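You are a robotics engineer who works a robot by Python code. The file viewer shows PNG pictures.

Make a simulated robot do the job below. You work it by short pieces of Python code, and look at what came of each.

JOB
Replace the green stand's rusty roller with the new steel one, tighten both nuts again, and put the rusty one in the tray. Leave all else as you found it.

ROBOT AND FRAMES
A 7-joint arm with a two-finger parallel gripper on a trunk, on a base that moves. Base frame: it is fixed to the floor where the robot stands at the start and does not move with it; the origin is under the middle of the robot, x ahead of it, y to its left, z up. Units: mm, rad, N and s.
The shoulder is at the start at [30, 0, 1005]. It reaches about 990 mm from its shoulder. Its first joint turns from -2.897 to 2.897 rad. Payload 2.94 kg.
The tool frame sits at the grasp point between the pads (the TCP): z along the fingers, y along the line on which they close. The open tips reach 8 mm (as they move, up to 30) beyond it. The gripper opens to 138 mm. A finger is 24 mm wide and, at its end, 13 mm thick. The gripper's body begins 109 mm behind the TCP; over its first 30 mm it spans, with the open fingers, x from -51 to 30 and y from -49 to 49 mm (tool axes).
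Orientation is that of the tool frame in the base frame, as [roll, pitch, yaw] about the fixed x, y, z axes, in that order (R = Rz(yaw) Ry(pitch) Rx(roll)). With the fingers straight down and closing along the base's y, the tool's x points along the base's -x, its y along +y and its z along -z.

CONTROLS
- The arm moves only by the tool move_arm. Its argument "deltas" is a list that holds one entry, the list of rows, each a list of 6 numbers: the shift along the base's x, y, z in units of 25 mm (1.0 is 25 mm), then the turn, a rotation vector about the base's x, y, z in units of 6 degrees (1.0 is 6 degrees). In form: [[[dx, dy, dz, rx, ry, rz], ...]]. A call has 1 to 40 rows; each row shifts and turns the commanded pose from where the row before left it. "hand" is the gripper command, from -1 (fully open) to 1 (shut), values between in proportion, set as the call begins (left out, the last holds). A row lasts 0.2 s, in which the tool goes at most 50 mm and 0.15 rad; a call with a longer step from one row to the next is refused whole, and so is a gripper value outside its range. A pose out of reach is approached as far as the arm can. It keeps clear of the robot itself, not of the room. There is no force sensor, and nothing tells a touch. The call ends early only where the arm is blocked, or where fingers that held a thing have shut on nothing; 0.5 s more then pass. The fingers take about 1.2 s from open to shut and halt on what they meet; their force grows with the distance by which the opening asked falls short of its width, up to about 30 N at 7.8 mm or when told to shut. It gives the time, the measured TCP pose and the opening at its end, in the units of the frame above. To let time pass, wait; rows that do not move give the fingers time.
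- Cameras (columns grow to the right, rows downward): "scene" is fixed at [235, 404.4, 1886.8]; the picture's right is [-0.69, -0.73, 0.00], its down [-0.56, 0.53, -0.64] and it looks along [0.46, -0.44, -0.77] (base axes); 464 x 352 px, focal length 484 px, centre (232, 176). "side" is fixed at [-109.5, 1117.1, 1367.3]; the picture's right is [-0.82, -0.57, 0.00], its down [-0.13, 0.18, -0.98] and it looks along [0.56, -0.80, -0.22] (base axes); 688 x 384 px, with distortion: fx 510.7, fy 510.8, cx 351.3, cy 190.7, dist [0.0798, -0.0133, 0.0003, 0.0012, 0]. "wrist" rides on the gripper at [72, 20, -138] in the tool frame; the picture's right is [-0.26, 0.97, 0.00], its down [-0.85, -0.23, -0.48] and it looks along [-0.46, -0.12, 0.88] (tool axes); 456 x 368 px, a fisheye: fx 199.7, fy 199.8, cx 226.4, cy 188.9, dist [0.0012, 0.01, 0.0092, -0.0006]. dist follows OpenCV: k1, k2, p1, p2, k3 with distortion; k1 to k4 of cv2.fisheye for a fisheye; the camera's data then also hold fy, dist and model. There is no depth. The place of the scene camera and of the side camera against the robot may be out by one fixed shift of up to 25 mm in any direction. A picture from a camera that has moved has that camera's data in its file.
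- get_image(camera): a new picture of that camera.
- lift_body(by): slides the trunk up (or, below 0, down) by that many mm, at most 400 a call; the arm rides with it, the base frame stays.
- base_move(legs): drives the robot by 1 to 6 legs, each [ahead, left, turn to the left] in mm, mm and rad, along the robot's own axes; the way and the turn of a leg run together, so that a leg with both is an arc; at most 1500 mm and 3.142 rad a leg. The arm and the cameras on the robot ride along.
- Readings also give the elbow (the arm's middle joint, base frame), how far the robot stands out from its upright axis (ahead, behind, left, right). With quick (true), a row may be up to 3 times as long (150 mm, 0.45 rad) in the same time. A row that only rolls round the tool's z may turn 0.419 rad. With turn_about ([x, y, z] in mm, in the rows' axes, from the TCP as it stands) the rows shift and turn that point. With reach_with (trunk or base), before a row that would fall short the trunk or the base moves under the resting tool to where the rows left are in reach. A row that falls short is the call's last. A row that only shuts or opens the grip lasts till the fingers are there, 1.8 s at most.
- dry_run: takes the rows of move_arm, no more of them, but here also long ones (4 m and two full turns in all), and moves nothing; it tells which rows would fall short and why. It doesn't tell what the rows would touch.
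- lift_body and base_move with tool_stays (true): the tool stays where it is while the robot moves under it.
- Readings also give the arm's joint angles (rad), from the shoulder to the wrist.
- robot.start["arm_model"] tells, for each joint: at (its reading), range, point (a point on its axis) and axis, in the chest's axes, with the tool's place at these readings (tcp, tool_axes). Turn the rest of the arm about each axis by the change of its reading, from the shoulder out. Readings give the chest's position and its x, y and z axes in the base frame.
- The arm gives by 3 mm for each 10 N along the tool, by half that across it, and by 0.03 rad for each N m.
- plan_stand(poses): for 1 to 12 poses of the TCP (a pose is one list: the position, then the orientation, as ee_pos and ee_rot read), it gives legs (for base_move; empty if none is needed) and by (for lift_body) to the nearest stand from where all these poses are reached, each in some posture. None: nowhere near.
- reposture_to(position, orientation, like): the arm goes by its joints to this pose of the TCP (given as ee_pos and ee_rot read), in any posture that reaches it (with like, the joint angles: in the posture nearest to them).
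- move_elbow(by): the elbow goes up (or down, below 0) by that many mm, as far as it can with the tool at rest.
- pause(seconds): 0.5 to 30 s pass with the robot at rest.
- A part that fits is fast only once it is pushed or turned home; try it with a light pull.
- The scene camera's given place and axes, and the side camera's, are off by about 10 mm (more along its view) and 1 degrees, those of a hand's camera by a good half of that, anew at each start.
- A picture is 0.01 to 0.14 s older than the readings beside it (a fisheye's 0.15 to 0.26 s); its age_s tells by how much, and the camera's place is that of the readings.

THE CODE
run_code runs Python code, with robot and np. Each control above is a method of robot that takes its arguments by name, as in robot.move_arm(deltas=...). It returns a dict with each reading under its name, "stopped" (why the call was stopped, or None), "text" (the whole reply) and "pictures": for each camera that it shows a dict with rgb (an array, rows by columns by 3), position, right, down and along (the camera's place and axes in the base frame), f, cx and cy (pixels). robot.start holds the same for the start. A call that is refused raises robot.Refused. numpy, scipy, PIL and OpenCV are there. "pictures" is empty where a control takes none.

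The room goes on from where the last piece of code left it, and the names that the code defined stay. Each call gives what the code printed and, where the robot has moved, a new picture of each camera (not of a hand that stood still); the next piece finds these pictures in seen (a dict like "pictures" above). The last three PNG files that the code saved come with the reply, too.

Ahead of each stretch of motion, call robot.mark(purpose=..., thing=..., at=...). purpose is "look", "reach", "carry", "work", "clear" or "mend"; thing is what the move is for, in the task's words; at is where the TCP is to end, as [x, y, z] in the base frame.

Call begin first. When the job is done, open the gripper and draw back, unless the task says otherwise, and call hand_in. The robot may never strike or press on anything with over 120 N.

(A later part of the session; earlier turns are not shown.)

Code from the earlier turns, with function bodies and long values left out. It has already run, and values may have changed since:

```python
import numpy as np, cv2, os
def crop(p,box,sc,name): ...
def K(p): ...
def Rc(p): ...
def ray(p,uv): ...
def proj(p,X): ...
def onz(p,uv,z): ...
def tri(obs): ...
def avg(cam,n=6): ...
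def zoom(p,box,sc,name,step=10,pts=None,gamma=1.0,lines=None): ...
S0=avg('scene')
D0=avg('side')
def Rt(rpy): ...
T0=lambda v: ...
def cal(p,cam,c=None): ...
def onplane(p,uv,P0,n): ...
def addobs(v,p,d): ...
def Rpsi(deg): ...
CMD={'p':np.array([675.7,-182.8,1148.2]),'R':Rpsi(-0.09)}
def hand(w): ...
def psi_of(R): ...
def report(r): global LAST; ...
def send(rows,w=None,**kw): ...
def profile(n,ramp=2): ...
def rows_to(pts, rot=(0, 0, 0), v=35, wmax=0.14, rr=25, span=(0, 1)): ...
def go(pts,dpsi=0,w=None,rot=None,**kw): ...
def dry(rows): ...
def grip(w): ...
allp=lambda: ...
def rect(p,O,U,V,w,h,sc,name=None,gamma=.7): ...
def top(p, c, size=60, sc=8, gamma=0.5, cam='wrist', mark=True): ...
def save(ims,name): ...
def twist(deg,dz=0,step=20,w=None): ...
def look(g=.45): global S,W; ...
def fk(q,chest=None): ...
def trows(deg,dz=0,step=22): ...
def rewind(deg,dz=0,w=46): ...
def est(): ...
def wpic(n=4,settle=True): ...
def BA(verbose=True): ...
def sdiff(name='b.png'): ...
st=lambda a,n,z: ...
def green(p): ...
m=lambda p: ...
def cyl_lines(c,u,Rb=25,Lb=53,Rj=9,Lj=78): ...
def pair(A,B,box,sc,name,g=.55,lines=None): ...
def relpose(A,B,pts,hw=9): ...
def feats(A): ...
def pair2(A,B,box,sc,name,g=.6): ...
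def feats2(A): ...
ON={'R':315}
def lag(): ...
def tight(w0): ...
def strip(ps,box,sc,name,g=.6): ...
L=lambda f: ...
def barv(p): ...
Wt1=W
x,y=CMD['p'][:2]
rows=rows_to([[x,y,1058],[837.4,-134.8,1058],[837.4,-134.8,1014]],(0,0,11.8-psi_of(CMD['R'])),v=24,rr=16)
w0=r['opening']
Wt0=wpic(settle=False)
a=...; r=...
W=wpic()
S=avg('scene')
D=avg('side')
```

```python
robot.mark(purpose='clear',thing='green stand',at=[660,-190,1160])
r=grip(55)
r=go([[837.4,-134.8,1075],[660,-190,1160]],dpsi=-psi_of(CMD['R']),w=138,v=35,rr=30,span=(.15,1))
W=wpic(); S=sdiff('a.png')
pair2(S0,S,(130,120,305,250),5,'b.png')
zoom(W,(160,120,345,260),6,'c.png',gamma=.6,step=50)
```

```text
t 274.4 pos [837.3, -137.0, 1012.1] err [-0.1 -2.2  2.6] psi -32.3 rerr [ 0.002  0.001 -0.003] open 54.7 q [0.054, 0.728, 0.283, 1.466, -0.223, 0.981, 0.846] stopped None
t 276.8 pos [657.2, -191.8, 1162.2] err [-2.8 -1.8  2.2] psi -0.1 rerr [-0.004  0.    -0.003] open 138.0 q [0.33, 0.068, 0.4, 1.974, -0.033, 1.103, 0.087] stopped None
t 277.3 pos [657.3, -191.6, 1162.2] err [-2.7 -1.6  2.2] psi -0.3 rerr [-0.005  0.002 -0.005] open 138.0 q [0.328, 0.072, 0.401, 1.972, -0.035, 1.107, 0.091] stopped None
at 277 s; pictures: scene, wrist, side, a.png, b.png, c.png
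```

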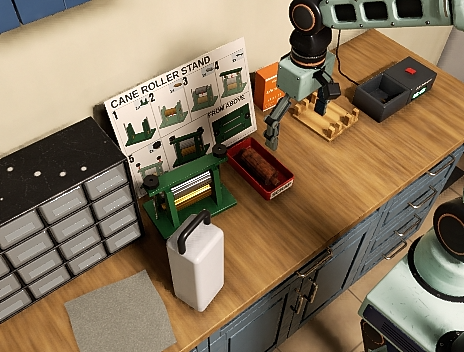

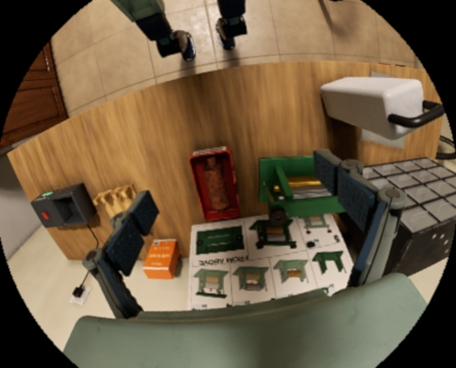

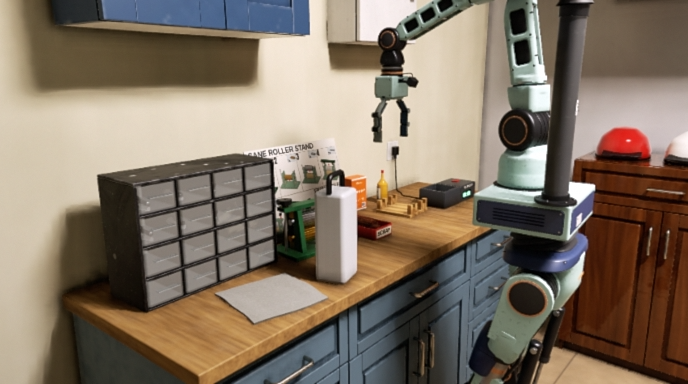

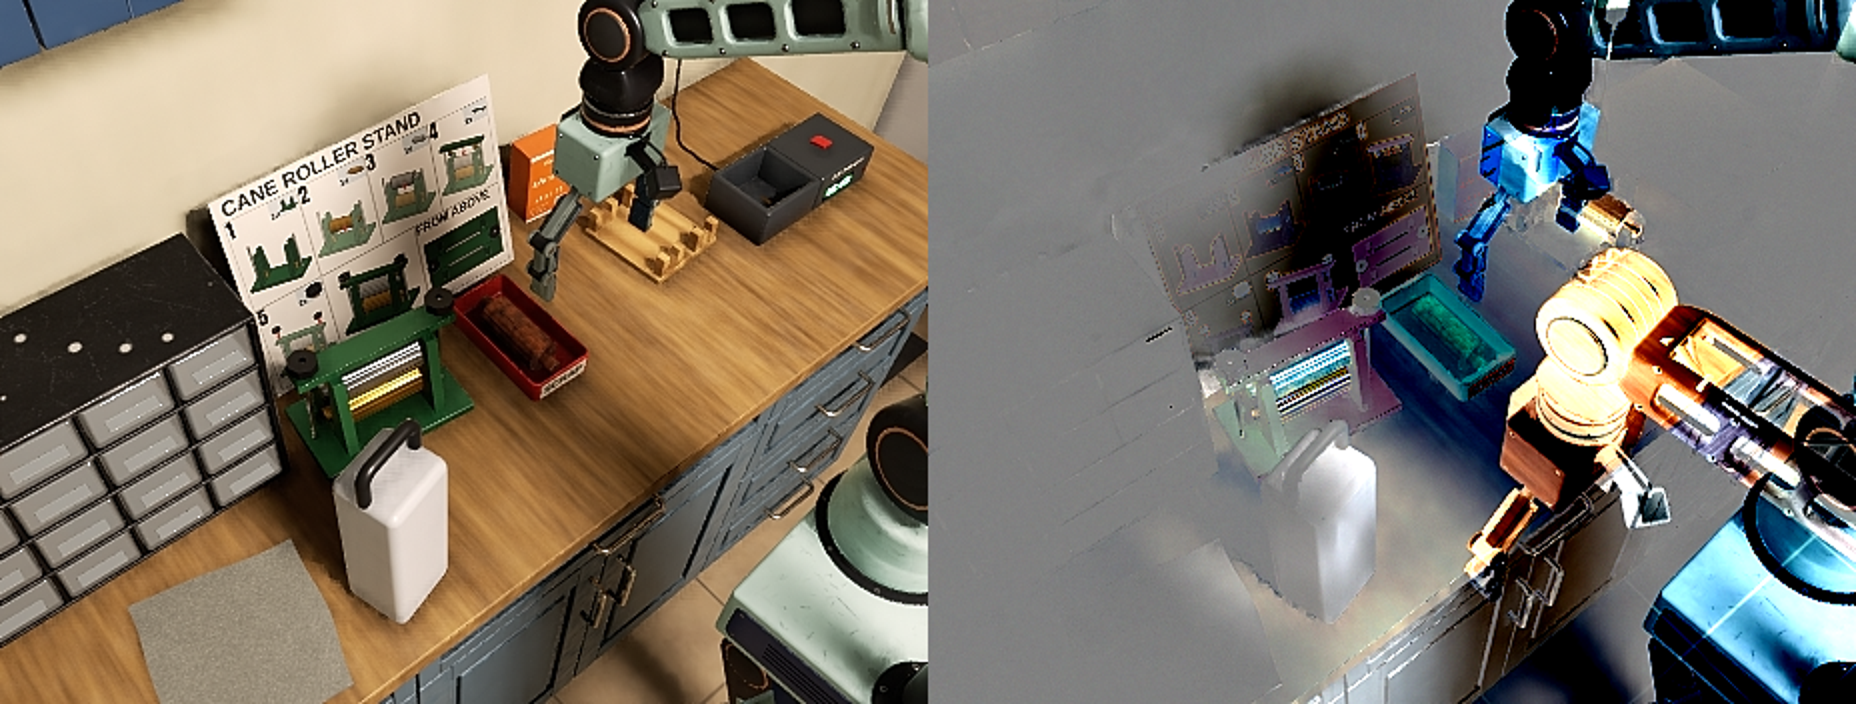

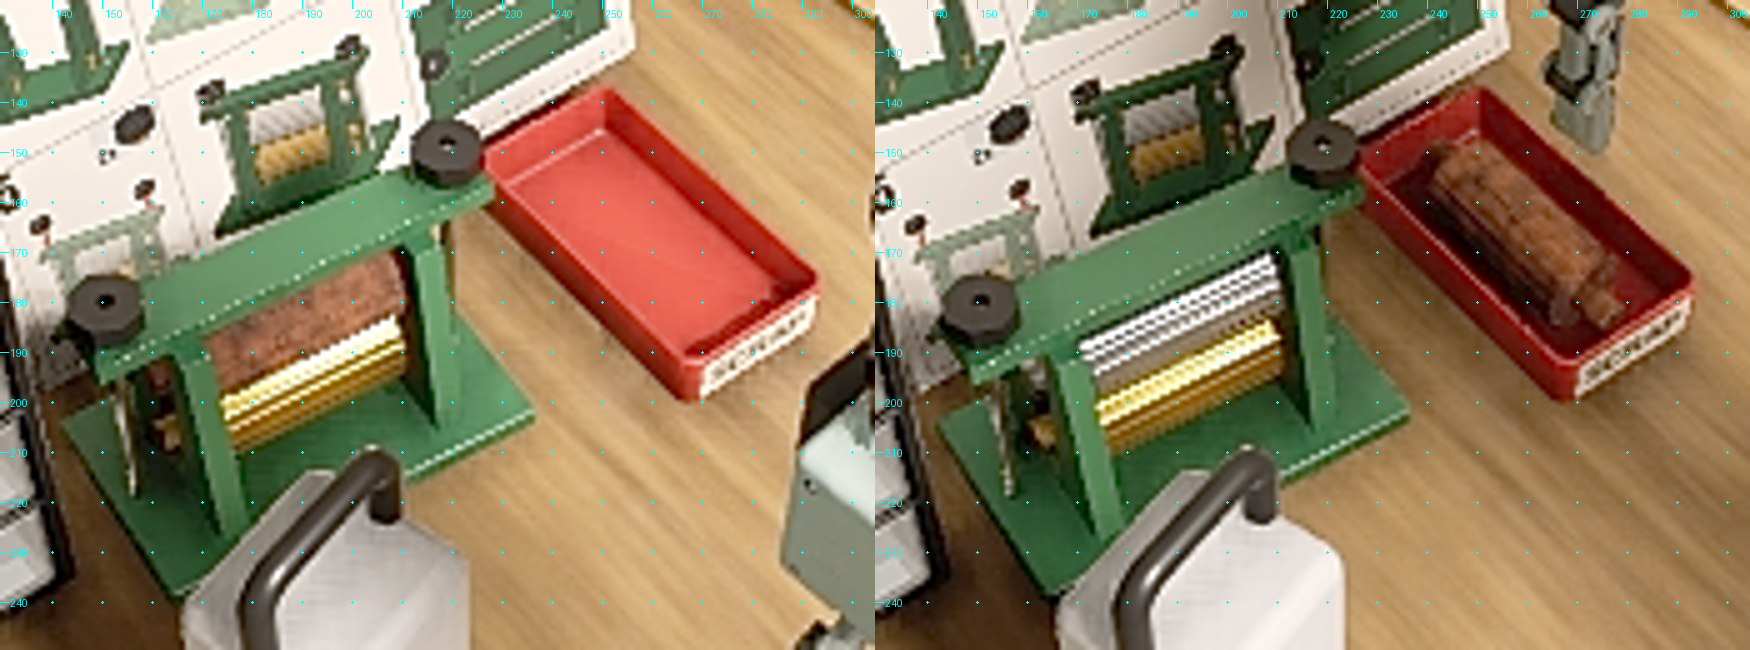

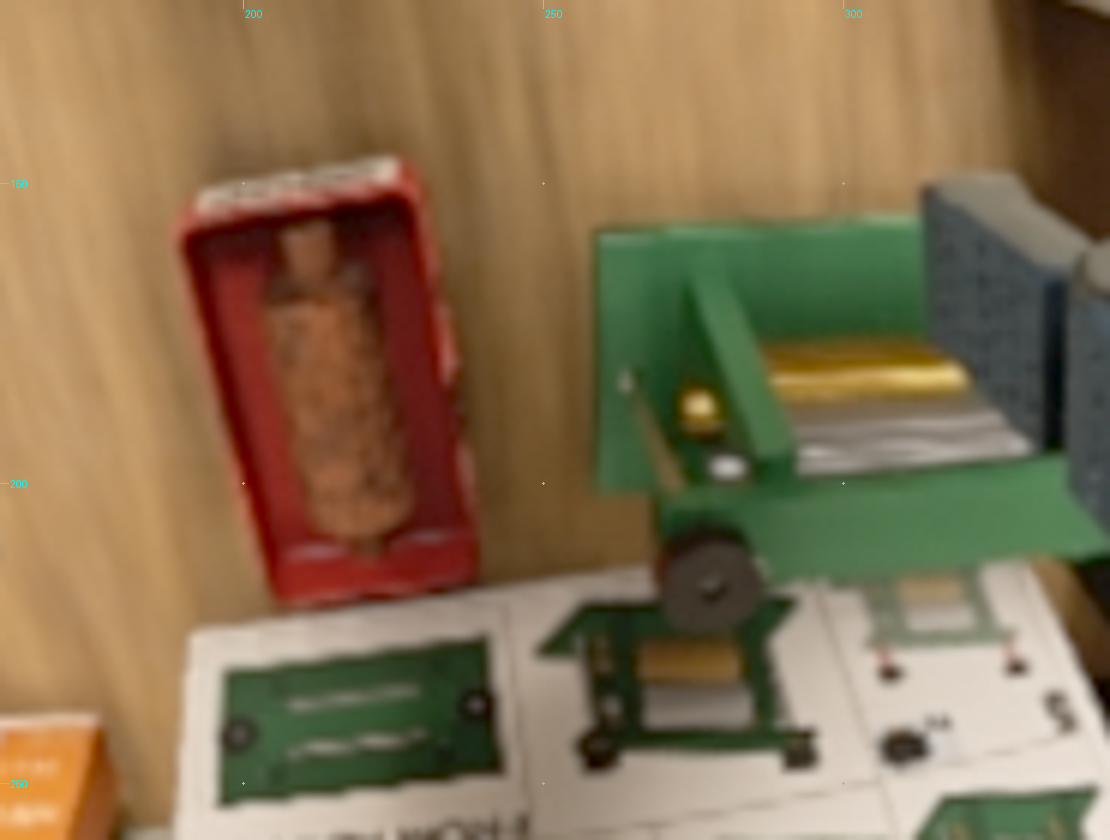

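Request:
hand_in()

```text
Handed in.
```

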